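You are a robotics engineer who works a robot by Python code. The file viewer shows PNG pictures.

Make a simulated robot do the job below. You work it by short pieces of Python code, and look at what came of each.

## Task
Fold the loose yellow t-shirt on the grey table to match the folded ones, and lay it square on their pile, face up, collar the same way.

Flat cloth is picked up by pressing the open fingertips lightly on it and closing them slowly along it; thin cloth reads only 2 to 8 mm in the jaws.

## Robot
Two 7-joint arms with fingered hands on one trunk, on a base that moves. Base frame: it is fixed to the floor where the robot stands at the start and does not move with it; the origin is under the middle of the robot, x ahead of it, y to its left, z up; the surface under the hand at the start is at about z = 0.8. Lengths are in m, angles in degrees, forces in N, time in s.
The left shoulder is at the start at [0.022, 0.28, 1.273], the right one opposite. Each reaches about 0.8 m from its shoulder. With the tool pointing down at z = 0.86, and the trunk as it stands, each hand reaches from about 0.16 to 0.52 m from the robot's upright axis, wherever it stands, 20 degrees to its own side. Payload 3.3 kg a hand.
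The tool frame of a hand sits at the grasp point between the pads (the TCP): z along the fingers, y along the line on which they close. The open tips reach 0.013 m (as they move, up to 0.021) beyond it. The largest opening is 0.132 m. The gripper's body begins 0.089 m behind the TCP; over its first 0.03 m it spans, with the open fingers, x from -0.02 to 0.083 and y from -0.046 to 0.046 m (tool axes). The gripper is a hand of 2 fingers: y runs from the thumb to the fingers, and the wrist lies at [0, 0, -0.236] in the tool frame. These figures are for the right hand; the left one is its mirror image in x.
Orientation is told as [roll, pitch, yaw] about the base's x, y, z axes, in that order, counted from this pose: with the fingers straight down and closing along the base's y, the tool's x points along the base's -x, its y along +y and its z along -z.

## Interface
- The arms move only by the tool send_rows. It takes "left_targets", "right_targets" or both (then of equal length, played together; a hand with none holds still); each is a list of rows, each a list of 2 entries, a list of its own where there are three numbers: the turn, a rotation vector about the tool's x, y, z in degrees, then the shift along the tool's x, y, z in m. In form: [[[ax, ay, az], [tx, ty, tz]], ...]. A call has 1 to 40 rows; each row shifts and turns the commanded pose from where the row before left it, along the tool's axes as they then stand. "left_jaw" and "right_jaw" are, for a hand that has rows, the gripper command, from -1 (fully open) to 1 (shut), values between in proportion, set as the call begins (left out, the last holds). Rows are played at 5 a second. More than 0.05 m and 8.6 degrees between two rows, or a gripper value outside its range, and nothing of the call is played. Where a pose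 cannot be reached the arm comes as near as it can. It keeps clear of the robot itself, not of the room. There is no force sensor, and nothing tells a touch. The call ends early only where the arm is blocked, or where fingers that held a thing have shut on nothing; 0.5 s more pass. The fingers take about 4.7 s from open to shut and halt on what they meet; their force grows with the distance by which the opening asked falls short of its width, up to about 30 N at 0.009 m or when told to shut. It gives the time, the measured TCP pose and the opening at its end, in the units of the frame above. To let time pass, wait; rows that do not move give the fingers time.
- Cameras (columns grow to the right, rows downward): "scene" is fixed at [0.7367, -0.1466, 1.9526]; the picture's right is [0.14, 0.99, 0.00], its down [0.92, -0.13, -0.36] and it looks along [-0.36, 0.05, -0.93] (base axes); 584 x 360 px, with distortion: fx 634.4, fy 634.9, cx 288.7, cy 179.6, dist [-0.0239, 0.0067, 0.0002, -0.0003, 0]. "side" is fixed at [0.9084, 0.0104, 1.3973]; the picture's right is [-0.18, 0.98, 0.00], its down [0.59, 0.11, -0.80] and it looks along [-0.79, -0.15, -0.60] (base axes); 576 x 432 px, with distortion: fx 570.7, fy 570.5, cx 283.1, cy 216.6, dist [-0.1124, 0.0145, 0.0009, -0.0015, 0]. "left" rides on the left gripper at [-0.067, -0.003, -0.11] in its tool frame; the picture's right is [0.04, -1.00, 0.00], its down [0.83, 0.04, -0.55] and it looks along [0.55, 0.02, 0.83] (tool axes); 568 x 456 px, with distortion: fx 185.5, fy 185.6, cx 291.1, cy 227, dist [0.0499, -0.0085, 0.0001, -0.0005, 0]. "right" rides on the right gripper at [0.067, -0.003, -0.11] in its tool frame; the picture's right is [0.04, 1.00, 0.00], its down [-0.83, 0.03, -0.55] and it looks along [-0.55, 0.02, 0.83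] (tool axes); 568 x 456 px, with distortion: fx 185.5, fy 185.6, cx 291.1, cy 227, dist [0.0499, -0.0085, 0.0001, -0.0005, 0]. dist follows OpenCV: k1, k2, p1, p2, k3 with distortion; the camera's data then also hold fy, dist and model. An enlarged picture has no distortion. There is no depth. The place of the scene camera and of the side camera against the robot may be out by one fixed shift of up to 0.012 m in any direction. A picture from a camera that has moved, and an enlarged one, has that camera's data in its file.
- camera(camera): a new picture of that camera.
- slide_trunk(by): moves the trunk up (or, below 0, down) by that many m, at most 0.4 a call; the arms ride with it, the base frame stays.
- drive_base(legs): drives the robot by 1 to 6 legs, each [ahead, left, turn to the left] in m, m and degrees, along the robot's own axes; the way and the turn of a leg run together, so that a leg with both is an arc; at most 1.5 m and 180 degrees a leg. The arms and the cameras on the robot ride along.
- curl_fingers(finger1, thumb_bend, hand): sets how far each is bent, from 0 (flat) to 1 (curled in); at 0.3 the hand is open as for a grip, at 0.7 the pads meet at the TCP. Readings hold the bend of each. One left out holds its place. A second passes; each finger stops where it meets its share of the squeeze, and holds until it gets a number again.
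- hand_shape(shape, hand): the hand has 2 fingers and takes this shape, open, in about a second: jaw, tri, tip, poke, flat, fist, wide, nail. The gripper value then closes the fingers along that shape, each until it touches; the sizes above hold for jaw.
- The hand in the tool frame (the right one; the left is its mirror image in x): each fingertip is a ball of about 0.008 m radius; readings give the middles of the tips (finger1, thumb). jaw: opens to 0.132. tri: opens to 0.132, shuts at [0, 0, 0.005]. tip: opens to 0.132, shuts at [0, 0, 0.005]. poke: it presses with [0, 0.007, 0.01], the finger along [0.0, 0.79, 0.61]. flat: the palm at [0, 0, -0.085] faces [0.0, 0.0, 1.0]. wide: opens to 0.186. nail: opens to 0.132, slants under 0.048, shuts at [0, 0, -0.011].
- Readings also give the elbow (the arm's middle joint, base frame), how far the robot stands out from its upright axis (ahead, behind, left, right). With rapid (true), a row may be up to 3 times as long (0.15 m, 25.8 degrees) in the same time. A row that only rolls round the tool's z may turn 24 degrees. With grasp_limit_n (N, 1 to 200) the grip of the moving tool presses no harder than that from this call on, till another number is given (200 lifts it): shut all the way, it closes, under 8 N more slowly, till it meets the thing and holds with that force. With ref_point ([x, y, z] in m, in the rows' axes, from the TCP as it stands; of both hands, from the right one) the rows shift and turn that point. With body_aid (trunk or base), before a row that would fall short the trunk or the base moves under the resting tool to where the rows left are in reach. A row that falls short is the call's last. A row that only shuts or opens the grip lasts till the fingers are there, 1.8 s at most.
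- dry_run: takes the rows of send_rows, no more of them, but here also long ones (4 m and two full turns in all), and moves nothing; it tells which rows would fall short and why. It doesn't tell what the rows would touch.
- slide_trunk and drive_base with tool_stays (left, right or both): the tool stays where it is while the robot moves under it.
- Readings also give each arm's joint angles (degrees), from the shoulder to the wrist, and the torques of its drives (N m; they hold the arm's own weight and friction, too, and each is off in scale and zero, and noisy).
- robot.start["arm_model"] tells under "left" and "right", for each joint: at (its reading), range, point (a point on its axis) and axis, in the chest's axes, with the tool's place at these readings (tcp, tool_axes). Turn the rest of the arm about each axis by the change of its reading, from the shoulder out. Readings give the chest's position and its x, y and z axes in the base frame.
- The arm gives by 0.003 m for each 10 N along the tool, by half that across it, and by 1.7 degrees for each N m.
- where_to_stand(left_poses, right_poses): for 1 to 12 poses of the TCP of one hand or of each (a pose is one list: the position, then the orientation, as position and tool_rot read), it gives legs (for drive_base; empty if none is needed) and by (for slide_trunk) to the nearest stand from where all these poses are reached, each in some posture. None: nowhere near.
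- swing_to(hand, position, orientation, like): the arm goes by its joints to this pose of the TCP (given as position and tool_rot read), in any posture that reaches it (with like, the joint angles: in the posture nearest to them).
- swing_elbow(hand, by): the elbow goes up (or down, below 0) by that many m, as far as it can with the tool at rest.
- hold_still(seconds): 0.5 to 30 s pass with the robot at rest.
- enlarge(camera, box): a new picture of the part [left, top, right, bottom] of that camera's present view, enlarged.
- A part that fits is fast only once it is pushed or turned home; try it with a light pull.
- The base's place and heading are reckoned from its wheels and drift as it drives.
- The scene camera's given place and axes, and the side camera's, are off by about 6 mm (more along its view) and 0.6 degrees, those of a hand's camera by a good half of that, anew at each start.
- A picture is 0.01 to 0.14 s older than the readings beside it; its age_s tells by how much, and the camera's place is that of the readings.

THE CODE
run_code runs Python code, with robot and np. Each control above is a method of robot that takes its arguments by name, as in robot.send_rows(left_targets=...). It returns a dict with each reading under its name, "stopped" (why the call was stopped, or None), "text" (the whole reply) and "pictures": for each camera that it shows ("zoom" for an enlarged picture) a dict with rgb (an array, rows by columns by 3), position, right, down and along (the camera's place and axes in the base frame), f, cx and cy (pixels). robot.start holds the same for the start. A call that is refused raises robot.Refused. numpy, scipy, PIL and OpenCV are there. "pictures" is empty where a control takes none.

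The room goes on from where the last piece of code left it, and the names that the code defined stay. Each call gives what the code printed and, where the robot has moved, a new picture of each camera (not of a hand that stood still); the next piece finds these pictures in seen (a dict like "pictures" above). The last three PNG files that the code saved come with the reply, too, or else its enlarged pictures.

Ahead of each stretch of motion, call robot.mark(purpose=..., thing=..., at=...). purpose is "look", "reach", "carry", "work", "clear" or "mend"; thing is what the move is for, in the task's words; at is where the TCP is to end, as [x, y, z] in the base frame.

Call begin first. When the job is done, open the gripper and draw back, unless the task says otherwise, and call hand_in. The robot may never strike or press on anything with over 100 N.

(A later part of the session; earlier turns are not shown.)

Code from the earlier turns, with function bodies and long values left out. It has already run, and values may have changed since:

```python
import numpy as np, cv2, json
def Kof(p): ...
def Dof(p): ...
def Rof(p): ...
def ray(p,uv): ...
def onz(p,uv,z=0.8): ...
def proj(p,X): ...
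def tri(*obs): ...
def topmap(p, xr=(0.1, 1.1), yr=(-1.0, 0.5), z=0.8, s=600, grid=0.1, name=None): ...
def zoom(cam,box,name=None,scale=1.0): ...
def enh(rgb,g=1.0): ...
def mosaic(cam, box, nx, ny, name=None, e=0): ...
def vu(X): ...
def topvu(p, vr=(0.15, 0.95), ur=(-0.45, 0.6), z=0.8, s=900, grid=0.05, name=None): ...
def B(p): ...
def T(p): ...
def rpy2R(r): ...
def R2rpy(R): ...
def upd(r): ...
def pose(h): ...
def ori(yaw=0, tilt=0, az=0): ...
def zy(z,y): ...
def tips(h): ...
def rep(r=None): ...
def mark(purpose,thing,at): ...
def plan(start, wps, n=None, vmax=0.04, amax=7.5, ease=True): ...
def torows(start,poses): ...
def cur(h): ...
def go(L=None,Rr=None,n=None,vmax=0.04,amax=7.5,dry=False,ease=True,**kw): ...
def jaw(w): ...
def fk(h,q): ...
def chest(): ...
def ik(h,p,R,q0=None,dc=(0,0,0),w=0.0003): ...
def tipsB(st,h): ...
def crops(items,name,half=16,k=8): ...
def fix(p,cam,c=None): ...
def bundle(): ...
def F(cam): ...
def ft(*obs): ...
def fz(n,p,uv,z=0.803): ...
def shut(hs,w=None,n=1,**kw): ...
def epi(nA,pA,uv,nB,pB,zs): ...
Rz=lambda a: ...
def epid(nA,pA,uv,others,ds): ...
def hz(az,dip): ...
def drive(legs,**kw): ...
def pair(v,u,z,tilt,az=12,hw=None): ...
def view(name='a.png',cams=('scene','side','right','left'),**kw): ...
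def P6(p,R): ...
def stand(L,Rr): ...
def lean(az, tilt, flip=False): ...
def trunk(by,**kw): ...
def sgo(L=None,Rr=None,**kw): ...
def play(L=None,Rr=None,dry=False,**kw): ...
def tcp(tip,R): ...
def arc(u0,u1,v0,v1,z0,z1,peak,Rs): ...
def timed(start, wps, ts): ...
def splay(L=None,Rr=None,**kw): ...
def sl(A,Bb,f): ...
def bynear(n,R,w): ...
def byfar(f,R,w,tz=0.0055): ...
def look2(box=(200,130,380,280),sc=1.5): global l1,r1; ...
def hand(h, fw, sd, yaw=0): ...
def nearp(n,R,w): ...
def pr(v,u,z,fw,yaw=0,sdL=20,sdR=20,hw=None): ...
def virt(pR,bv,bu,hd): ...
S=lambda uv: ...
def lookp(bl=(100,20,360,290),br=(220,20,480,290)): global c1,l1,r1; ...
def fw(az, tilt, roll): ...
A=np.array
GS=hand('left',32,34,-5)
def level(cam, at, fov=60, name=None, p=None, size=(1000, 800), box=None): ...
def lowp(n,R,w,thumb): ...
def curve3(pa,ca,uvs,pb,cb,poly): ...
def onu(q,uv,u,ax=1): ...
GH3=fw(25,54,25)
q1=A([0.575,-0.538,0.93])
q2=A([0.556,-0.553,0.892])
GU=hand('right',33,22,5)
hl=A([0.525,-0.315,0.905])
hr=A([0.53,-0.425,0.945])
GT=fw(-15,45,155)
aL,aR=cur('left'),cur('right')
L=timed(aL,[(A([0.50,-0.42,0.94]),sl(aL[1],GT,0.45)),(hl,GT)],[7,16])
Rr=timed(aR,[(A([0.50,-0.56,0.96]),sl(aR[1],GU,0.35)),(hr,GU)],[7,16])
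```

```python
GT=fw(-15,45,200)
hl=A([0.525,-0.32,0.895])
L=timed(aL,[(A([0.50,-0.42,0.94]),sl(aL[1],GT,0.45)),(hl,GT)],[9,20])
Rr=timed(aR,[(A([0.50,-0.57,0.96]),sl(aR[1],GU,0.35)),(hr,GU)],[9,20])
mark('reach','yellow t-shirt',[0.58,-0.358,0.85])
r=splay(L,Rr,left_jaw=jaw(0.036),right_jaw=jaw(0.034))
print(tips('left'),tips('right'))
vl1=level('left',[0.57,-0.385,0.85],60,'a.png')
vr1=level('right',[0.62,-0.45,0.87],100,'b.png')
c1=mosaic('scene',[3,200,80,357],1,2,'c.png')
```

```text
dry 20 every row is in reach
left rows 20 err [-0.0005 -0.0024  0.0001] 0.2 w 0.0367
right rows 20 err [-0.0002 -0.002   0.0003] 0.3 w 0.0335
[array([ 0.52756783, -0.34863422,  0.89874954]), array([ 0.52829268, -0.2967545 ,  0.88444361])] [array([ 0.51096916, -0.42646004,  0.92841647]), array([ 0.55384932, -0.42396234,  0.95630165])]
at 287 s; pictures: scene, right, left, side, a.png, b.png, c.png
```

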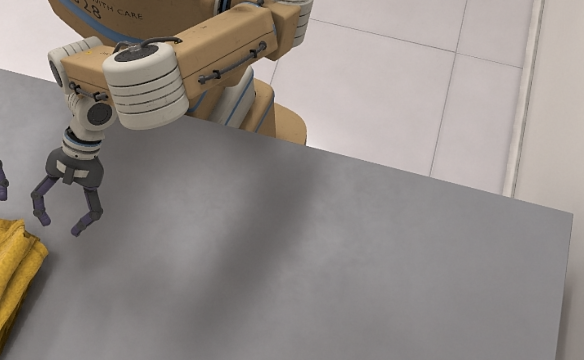

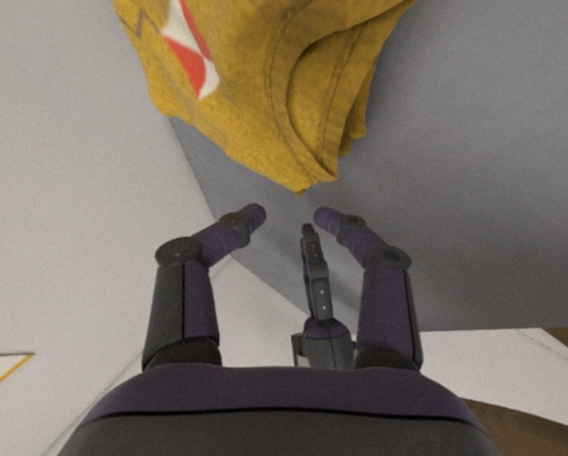

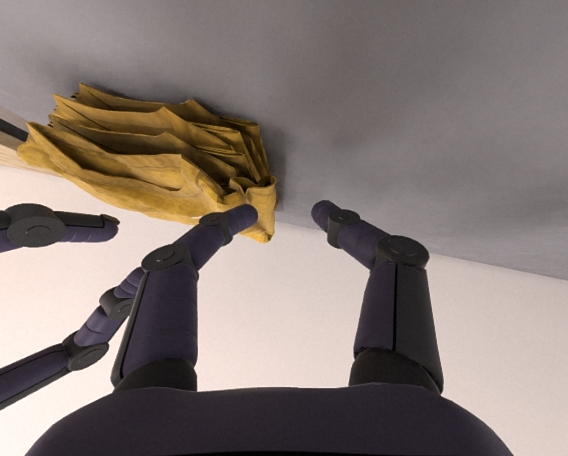

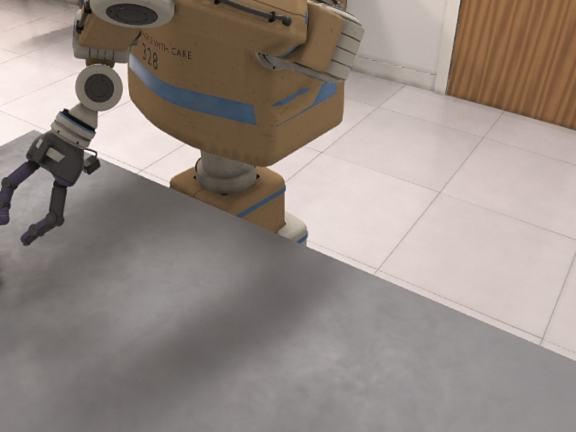

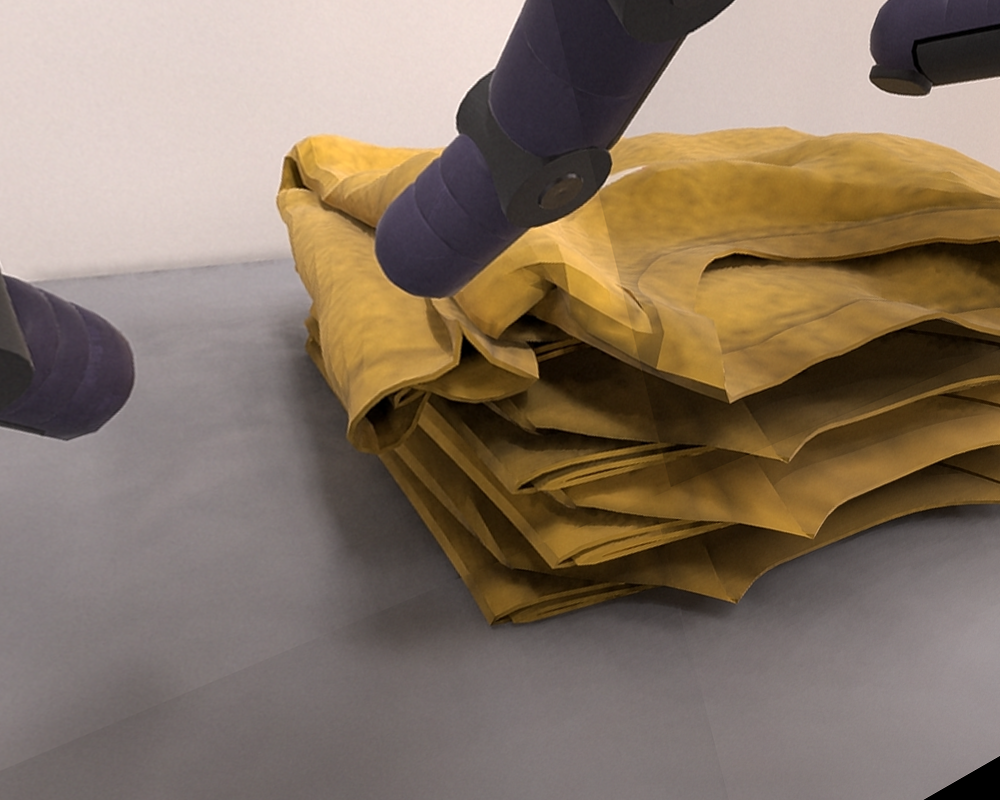

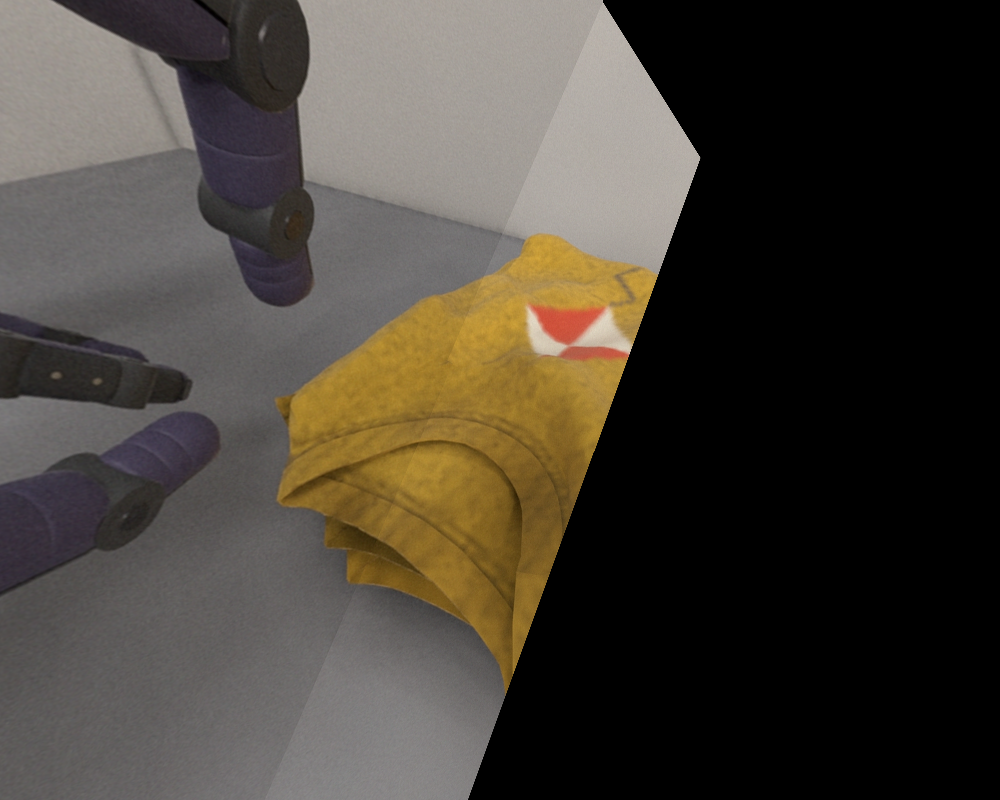

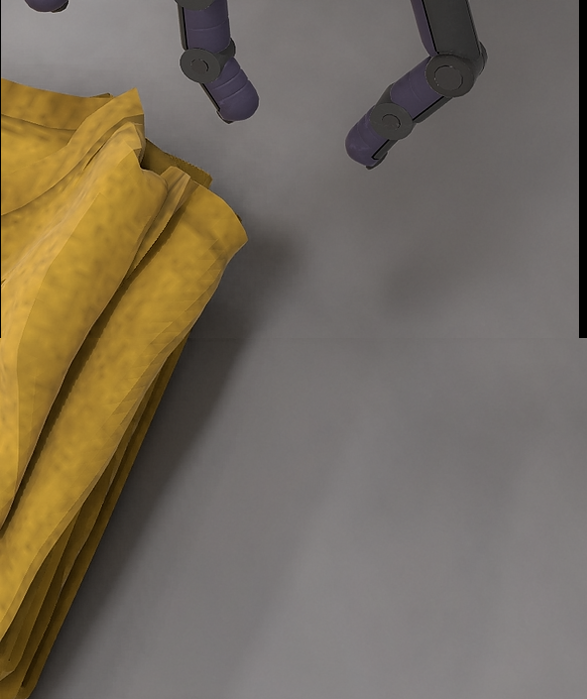

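```python
off=np.mean([tips('left')[0]-A(fz('scene',c1,(239,101),0.8987)),tips('left')[1]-A(fz('scene',c1,(364,146),0.8844))],0); print('drift',off)
def sc(p):
    q=dict(fix(p,'scene')); q['position']=np.array(q['position'])+B(off); return q
cs=sc(c1)
for nm,ul,uc in [('collar tip',(730,400),(136,89)),('roll outer',(348,432),(247,239)),('roll top',(458,360),(192,194)),('flap fold',(537,376),(190,180)),('shoulder corner',(497,338),(163,174)),('pleat top',(560,264),(137,124)),('pile top hem',(515,492),(211,177))]:
    print(nm,ft(('v',vl1,ul),('v',cs,uc)))
print('collar tip',ft(('v',vl1,(730,400)),('v',vr1,(278,501))))
for nm,uv,v in [('roll bottom',(368,453),0.571),('roll in',(412,432),0.57),('panel',(428,397),0.569),('roll top',(395,388),0.567),('pile bottom',(493,623),0.553),('pile 2',(555,567),0.549),('pile top',(515,492),0.543),('top sh',(533,425),0.553),('sh seam',(545,300),0.548),('sh seam',(600,345),0.54)]:
    print(nm,onu(vl1,uv,v,0))
for uv in [(247,239),(215,300),(186,345),(150,420),(100,485),(40,560),(0,640)]: print('edge',uv,onu(cs,uv,0.845,2))
for uv in [(165,195),(128,275),(80,345),(35,460),(5,525)]: print('top edge',uv,onu(cs,uv,0.868,2))
```

```text
drift [-3.21974446e-03 -4.54436246e-03  4.65739060e-05]
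collar tip (array([ 0.5256, -0.4107,  0.8615]), [0.0029, 0.0029])
roll outer (array([ 0.571 , -0.3472,  0.8472]), [0.0025, 0.0025])
roll top (array([ 0.5616, -0.3691,  0.8635]), [0.0027, 0.0027])
flap fold (array([ 0.5541, -0.3794,  0.8588]), [0.0072, 0.0072])
shoulder corner (array([ 0.5585, -0.3787,  0.8692]), [0.0005, 0.0005])
pleat top (array([ 0.5455, -0.3872,  0.8874]), [0.0006, 0.0006])
pile top hem (array([ 0.5488, -0.3767,  0.8372]), [0.0025, 0.0025])
collar tip (array([ 0.5229, -0.4091,  0.8658]), [0.0024, 0.0024])
roll bottom [ 0.571  -0.3536  0.8423]
roll in [ 0.57   -0.3636  0.8459]
panel [ 0.569  -0.3673  0.8541]
roll top [ 0.567  -0.3594  0.8583]
pile bottom [ 0.553  -0.3757  0.8024]
pile 2 [ 0.549  -0.3893  0.8164]
pile top [ 0.543  -0.3764  0.8416]
top sh [ 0.553  -0.3852  0.8508]
sh seam [ 0.548  -0.3849  0.8796]
sh seam [ 0.54   -0.3929  0.8718]
edge (247, 239) [ 0.5708 -0.3454  0.845 ]
edge (215, 300) [ 0.5979 -0.3477  0.845 ]
edge (186, 345) [ 0.6182 -0.3514  0.845 ]
edge (150, 420) [ 0.6501 -0.3528  0.845 ]
edge (100, 485) [ 0.6792 -0.3611  0.845 ]
edge (40, 560) [ 0.7125 -0.3714  0.845 ]
edge (0, 640) [ 0.7448 -0.3732  0.845 ]
top edge (165, 195) [ 0.5663 -0.3744  0.868 ]
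top edge (128, 275) [ 0.6007 -0.3749  0.868 ]
top edge (80, 345) [ 0.6319 -0.3813  0.868 ]
top edge (35, 460) [ 0.6782 -0.379   0.868 ]
top edge (5, 525) [ 0.7043 -0.3793  0.868 ]
at 287 s; pictures: none, as the robot has not moved
```

```python
w0=0.036
n1=nearp([0.522,-0.386,0.867],GU,w0); n2=nearp([0.548,-0.388,0.867],GU,w0)
Rr=timed(cur('right'),[(n1+A([-0.003,-0.006,0.018]),GU),(n1,GU),(n2,GU)],[4,6,10])
GT1=fw(-15,45,205)
L=timed(cur('left'),[(A([0.535,-0.298,0.875]),GT1)]*2,[4,10])
mark('reach','yellow t-shirt',n2)
r=splay(L,Rr,right_jaw=jaw(w0))
print(tips('right'))
vl1=level('left',[0.56,-0.39,0.865],55,'a.png')
vr1=level('right',[0.56,-0.39,0.875],70,'b.png')
```

```text
dry 10 every row is in reach
left rows 10 err [-0.0001 -0.0025  0.    ] 0.3 w 0.0367
right rows 10 err [-0.0002 -0.001   0.0008] 0.3 w 0.0352
[array([ 0.54846581, -0.38860923,  0.86648868]), array([ 0.59123779, -0.38542743,  0.89610022])]
at 291 s; pictures: scene, right, left, side, a.png, b.png
```

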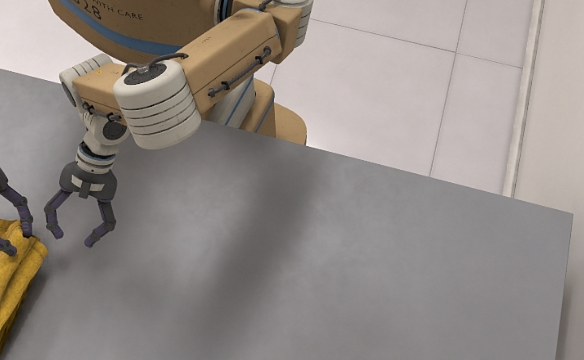

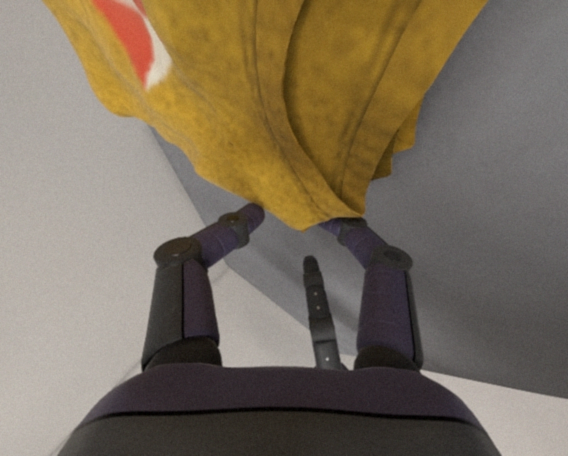

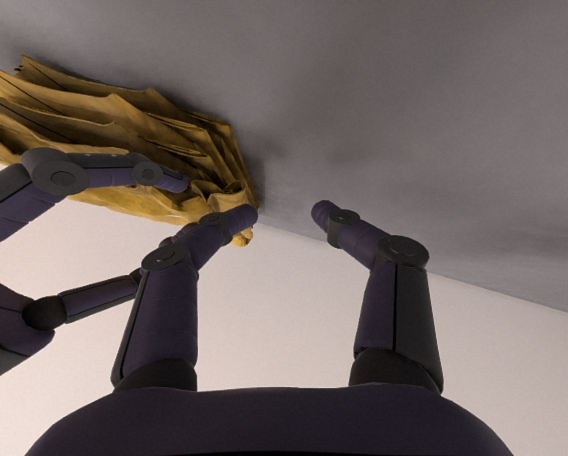

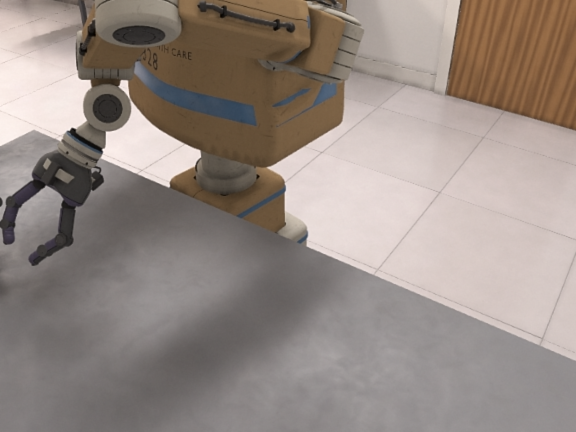

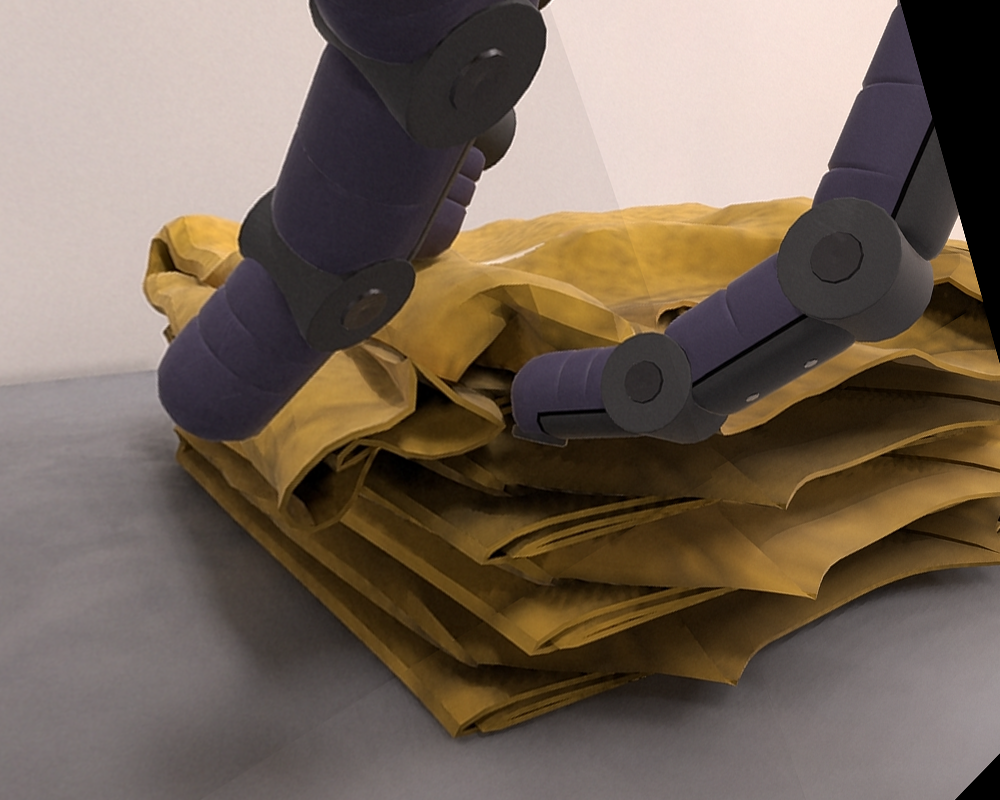

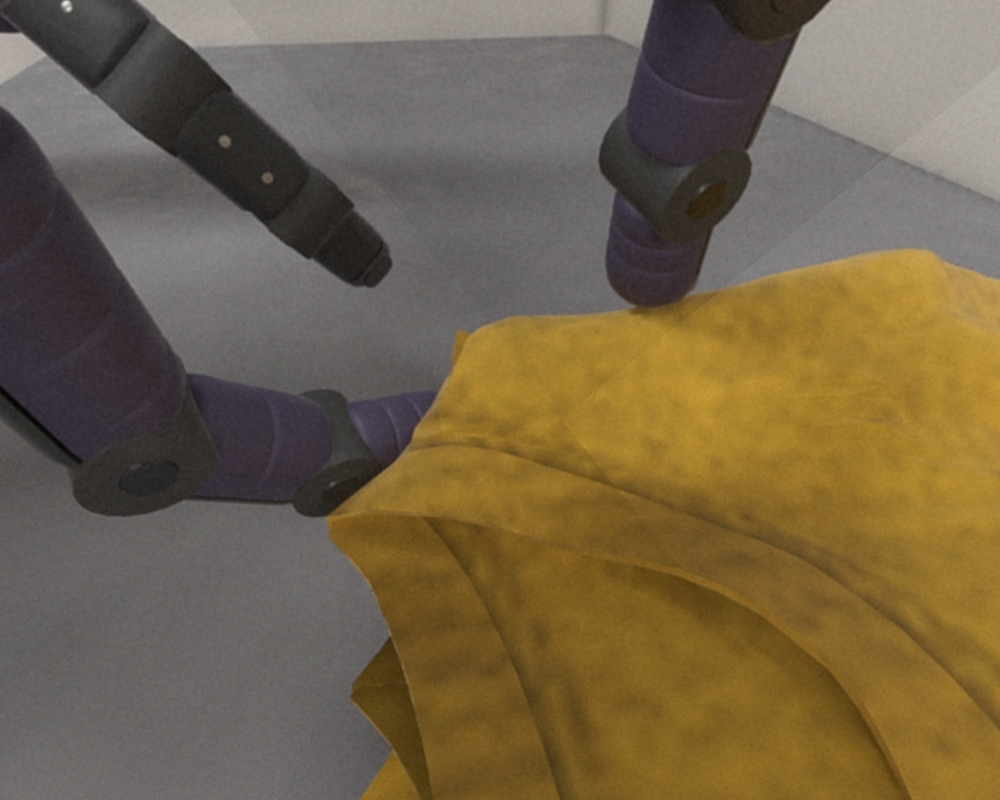

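```python
n3=nearp([0.556,-0.388,0.8755],GU,0.003)
Rr=[(n2+(n3-n2)*f+A([0,0,dz]),GU) for f,dz in ((0.1,0.004),(0.28,0.005),(0.46,0.005),(0.64,0.004),(0.82,0.002),(1,0),(1,0),(1,0))]
r=splay(None,Rr,right_jaw=1.0,grasp_limit_n=12)
print(tips('right'))
RU=(A([0.592,-0.422,0.962]),GU)
mark('work','yellow t-shirt',RU[0])
r=splay(None,timed(cur('right'),[(n3+A([0.008,-0.008,0.04]),GU),RU],[4,8]))
print(tips('right'))
vl1=level('left',[0.58,-0.39,0.88],70,'a.png')
```

```text
dry 8 every row is in reach
right rows 8 err [-0.0001 -0.001   0.0007] 0.3 w 0.0
[array([ 0.55876677, -0.38775652,  0.87638251]), array([ 0.57174971, -0.38695764,  0.88628074])]
dry 8 every row is in reach
right rows 8 err [ 0.0001 -0.0013  0.0006] 0.3 w 0.0
[array([ 0.5893224 , -0.42070446,  0.95368559]), array([ 0.6023205 , -0.41989346,  0.96356293])]
at 296 s; pictures: scene, right, side, a.png
```

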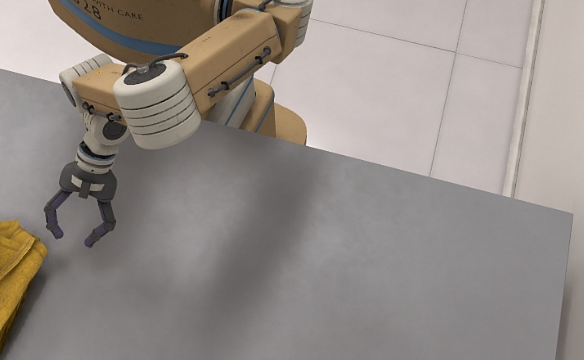

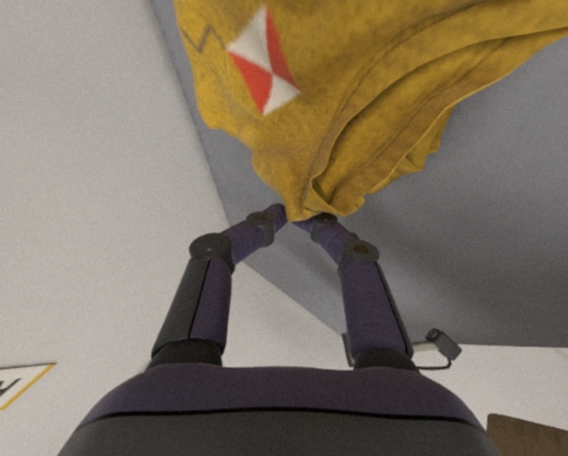

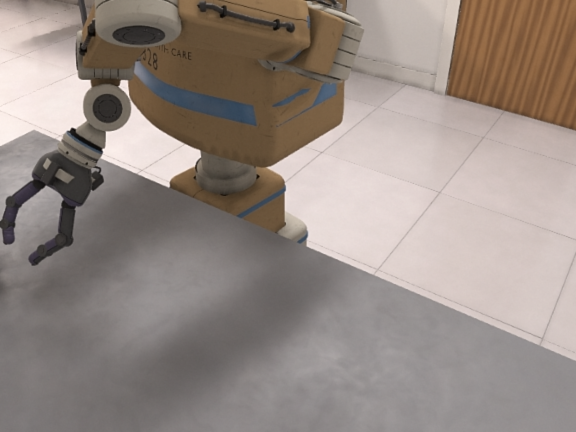

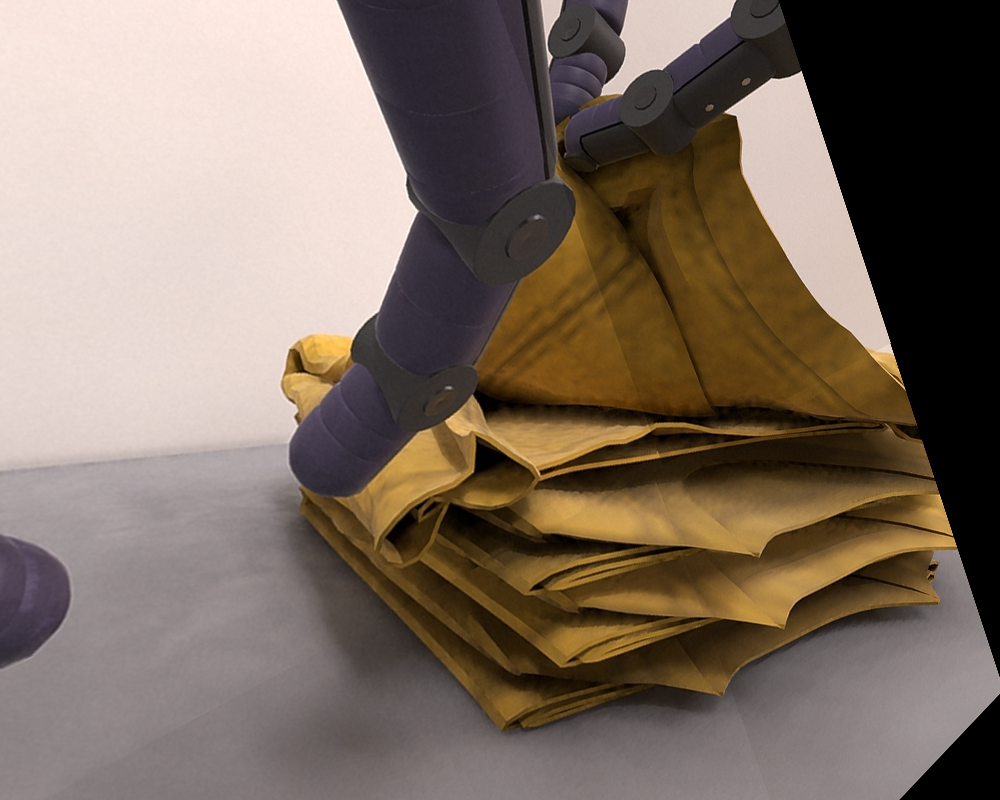

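```python
c1=mosaic('scene',[3,205,70,310],1,1,'c.png'); cs=sc(c1)
vl2=level('left',[0.565,-0.375,0.86],30,'a.png')
print(T(vl1['position']))
for nm,uv,v in [('ridge',(476,433),0.562),('loop end',(540,473),0.557),('loop low',(480,507),0.556),('outer',(375,548),0.571),('panel edge',(620,445),0.569),('sheet',(480,388),0.66)]:
    print(nm,onu(vl1,uv,v,0))
```

```text
[ 0.4128017  -0.29520164  0.90840815]
ridge [ 0.562  -0.3732  0.8755]
loop end [ 0.557  -0.3883  0.8649]
loop low [ 0.556  -0.371   0.8591]
outer [ 0.571  -0.3503  0.848 ]
panel edge [ 0.569  -0.423   0.8661]
sheet [ 0.66   -0.4263  0.8719]
at 296 s; pictures: c.png, a.png
```

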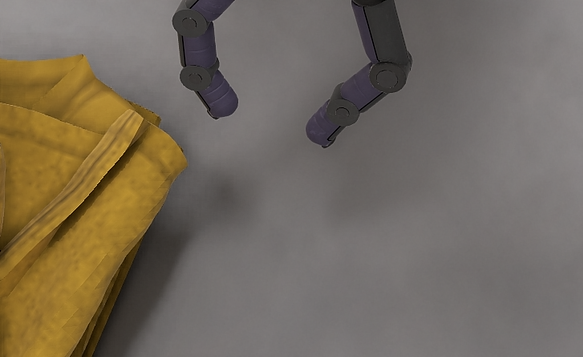

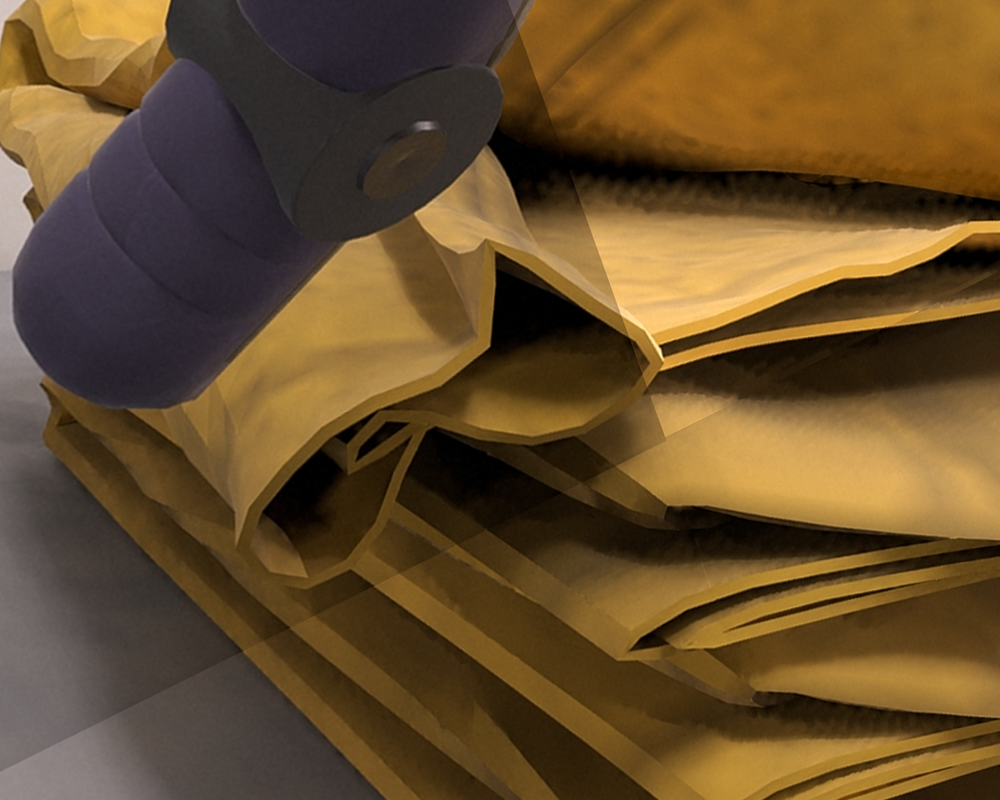

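```python
GT2=fw(-12,50,190); w0=0.028
print(GT2.round(2))
g1=nearp([0.572,-0.3975,0.868],GT2,w0); g2=nearp([0.572,-0.3965,0.868],GT2,0.002)
L=timed(cur('left'),[(A([0.54,-0.35,0.89]),sl(GT1,GT2,0.7)),(g1+A([-0.008,0,0.014]),GT2),(g1,GT2)],[4,7,10])
mark('reach','yellow t-shirt',g1)
r=splay(L,None,left_jaw=jaw(w0))
print(tips('left'))
vl0=level('left',[0.575,-0.38,0.865],55,'b.png')
c1=mosaic('scene',[3,205,70,310],1,1,'c.png')
```

```text
[[ 0.66 -0.1   0.75]
 [ 0.04 -0.99 -0.16]
 [ 0.75  0.13 -0.64]]
dry 10 every row is in reach
left rows 10 err [-0.0001 -0.0028  0.0001] 0.5 w 0.0278
[array([ 0.57184989, -0.40040854,  0.86819266]), array([ 0.57600267, -0.35686361,  0.86258435])]
at 299 s; pictures: scene, left, side, b.png, c.png
```

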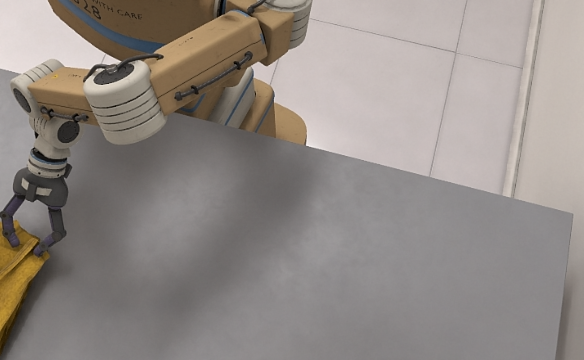

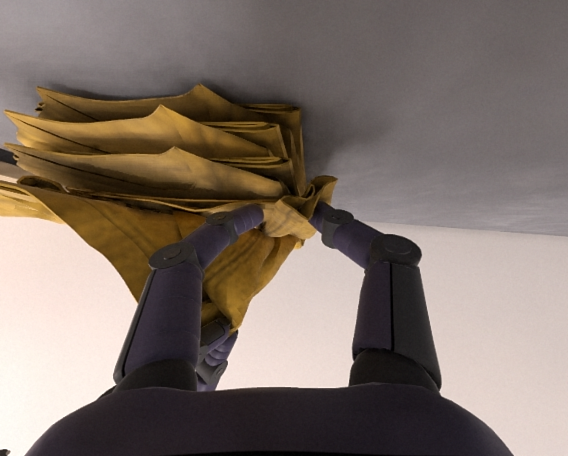

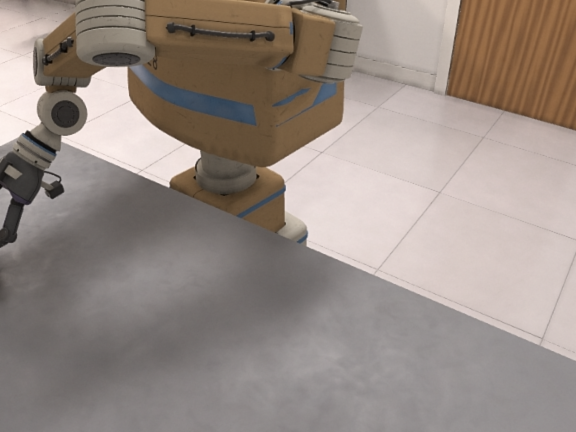

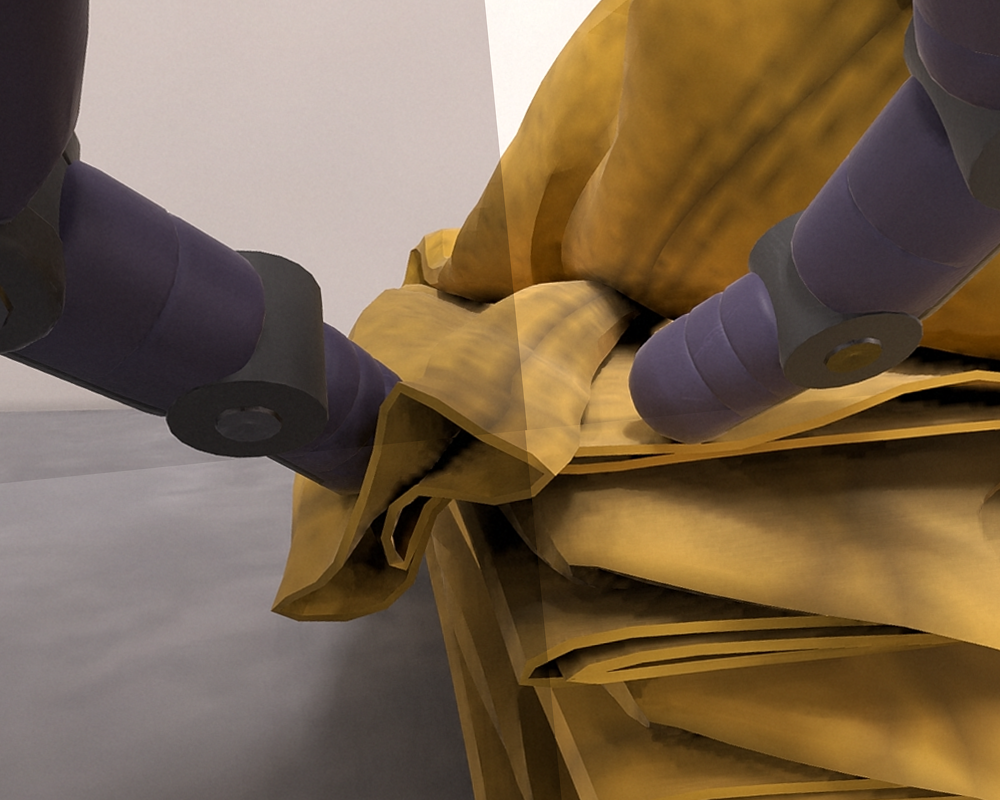

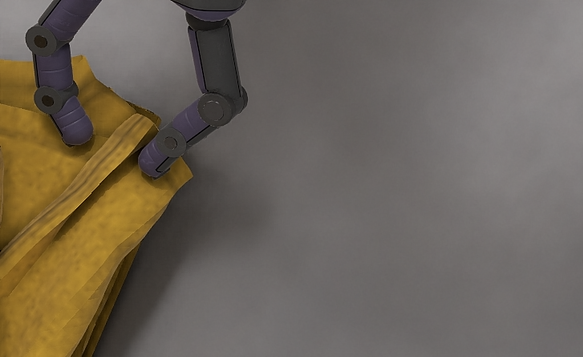

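```python
g2=nearp([0.572,-0.394,0.8675],GT2,0.002)
L=[(g1+(g2-g1)*f,GT2) for f in (0.15,0.4,0.65,0.88,1,1,1)]
r=splay(L,None,left_jaw=1.0,grasp_limit_n=12)
print(tips('left'))
g3=A([0.568,-0.432,0.881])
mark('work','yellow t-shirt',g3)
r=splay(timed(cur('left'),[(g2+A([-0.001,-0.012,0.014]),GT2),(g3,fw(-15,54,178))],[3,8]),None)
print(tips('left'))
vl0=level('left',[0.585,-0.41,0.87],65,'b.png')
c1=mosaic('scene',[3,205,80,357],1,2,'c.png')
```

```text
dry 7 every row is in reach
left rows 7 err [ 0.     -0.003   0.0001] 0.5 w 0.0
[array([ 0.57459314, -0.39675961,  0.86671488]), array([ 0.5747459 , -0.37991509,  0.86477093])]
dry 8 left hand would fall short: row 5, 8 (row 5: the arm would meet the robot's body; short by 0.006 m and 3.0 degrees; another posture of the arm reaches the last pose; with body_aid the robot looks for a place from which the rows are in reach)
Traceback (most recent call last):
  File "code145", line 7, in <module>
    r=splay(timed(cur('left'),[(g2+A([-0.001,-0.012,0.014]),GT2),(g3,fw(-15,54,178))],[3,8]),None)
  File "code53", line 13, in splay
    if 'every row is in reach' not in r['text']: raise RuntimeError('not in reach')
                                                 ^^^^^^^^^^^^^^^^^^^^^^^^^^^^^^^^^^
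RuntimeError: not in reach
at 301 s; pictures: scene, left, side
```

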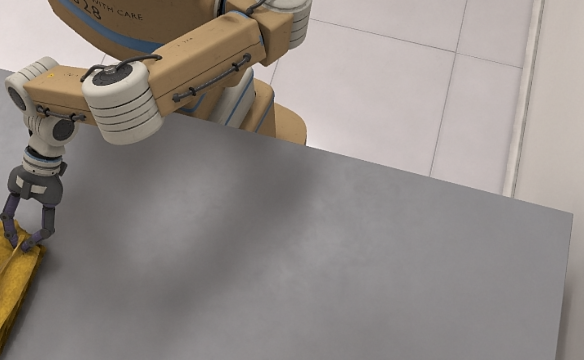

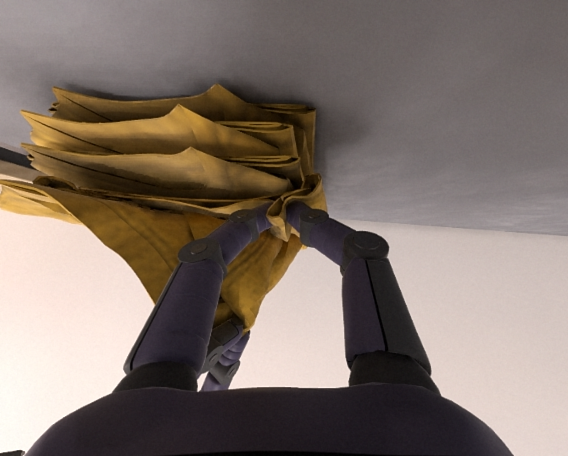

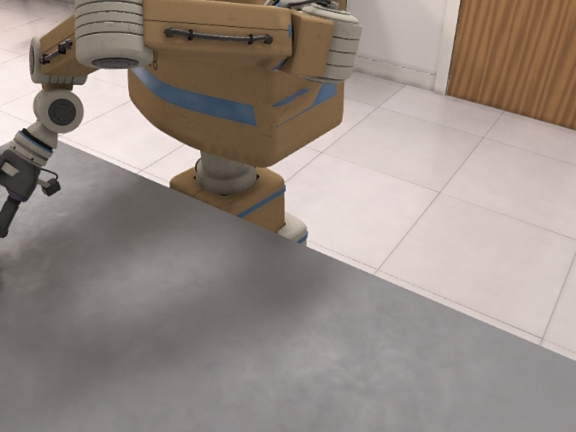

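```python
GT3=fw(-30,53,182)
L=timed(cur('left'),[(g2+A([-0.001,-0.012,0.014]),sl(GT2,GT3,0.4)),(g3,GT3)],[3,8])
r=splay(L,None)
print(tips('left'))
vl0=level('left',[0.585,-0.41,0.87],65,'b.png')
c1=mosaic('scene',[3,205,80,357],1,2,'c.png')
```

```text
dry 8 every row is in reach
left rows 8 err [ 0.0001 -0.0034  0.0008] 0.4 w 0.0
[array([ 0.56975894, -0.44603554,  0.87839427]), array([ 0.57660976, -0.43052665,  0.87811032])]
at 303 s; pictures: scene, left, side, b.png, c.png
```

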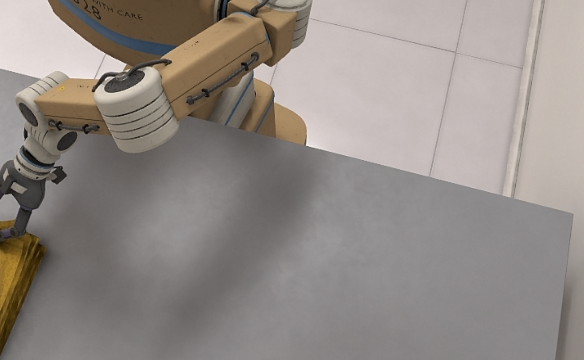

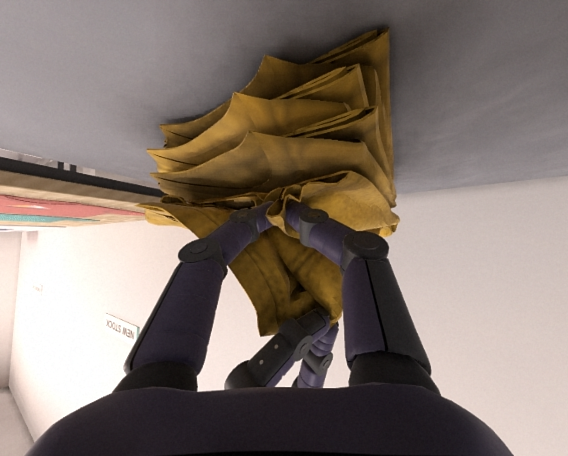

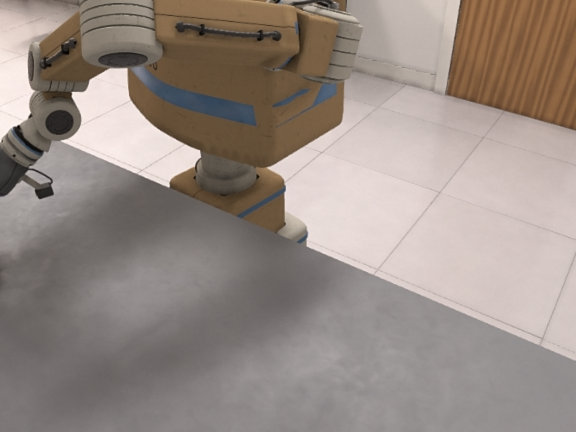

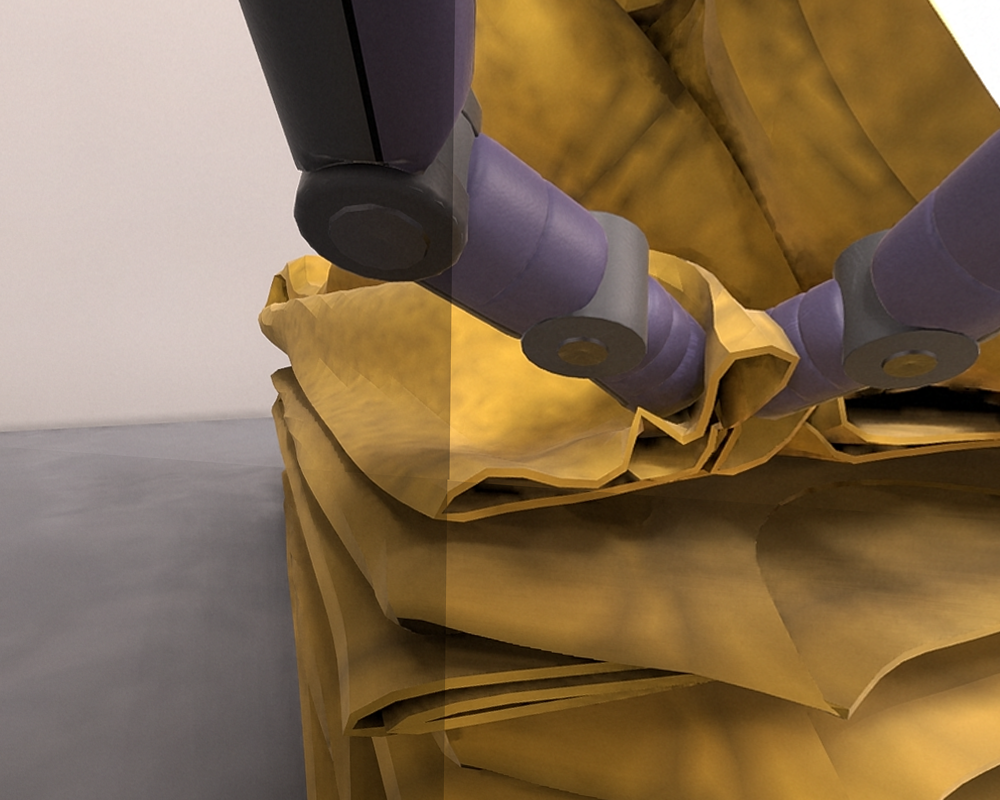

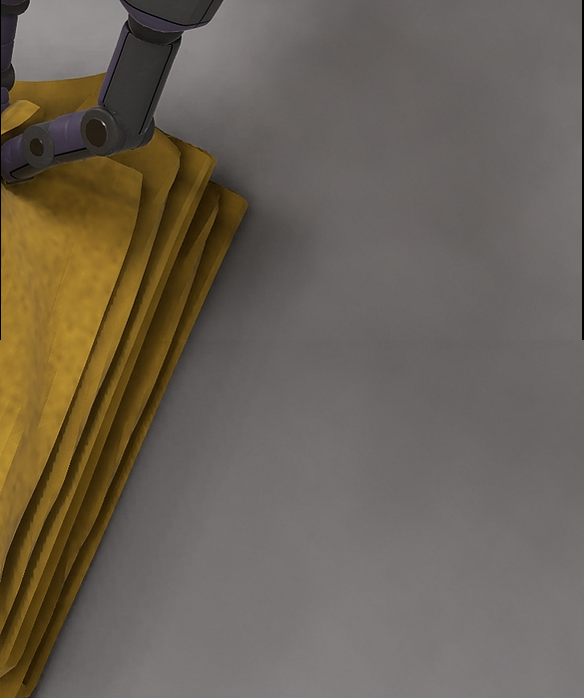

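```python
L=timed(cur('left'),[(g3+A([0,0.003,-0.003]),GT3),(g3+A([-0.018,0.006,0.003]),GT3),(A([0.52,-0.39,0.90]),GT3),(A([0.505,-0.33,0.92]),fw(-25,48,180))],[3,5,8,12])
mark('clear','yellow t-shirt',L[-1][0])
r=splay(L,None,left_jaw=jaw(0.02))
vl0=level('left',[0.60,-0.43,0.885],70,'b.png')
c1=mosaic('scene',[3,205,80,357],1,2,'c.png')
```

```text
dry 12 every row is in reach
left rows 12 err [-0.0004 -0.0028 -0.0001] 0.4 w 0.0192
at 306 s; pictures: scene, left, side, b.png, c.png
```

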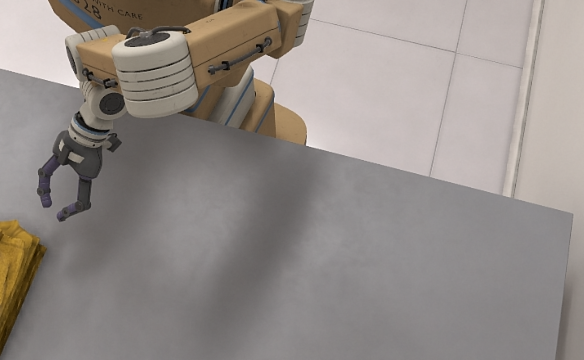

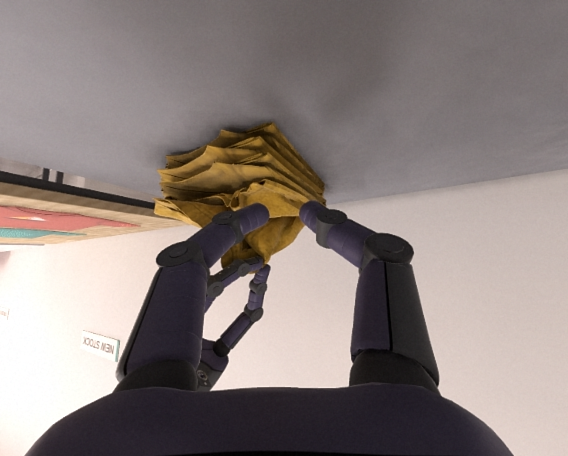

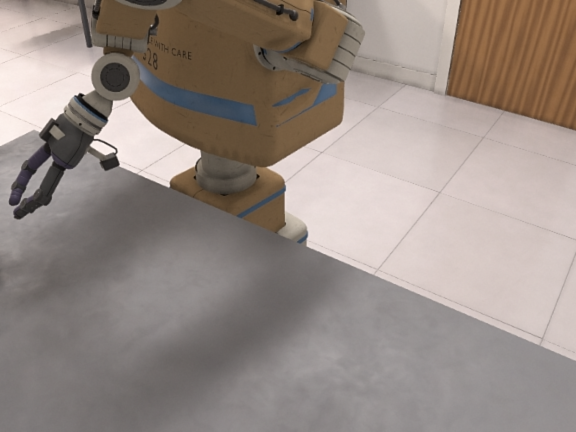

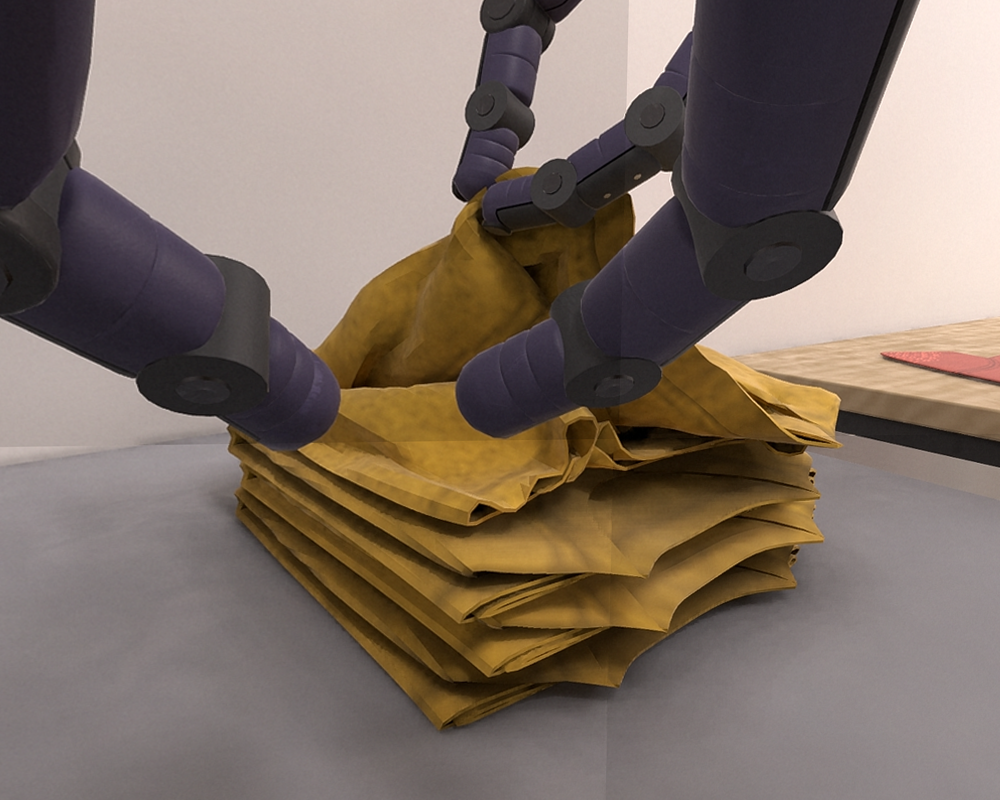

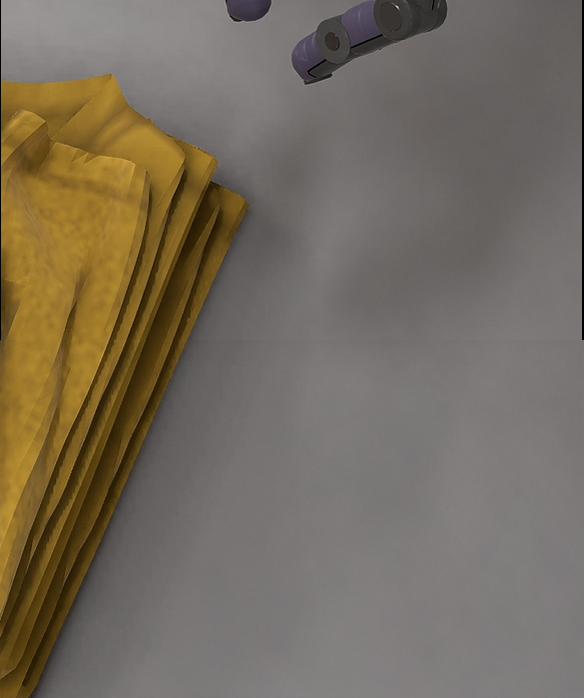

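```python
q1=A([0.572,-0.403,0.932]); q2=A([0.555,-0.393,0.893])
mark('work','yellow t-shirt',q2)
GV=fw(-30,42,165)
r=splay(timed(cur('left'),[(A([0.525,-0.285,0.945]),GV)]*2,[5,9]),timed(cur('right'),[(q1,GU),(q2,GU)],[5,9]))
vl0=level('left',[0.61,-0.42,0.875],70,'b.png')
c1=mosaic('scene',[3,205,80,357],1,2,'c.png')
```

```text
dry 9 every row is in reach
left rows 9 err [-0.0002 -0.0023  0.0003] 0.5 w 0.0192
right rows 9 err [ 0.0004 -0.0007  0.0007] 0.3 w 0.0
at 310 s; pictures: scene, right, left, side, b.png, c.png
```

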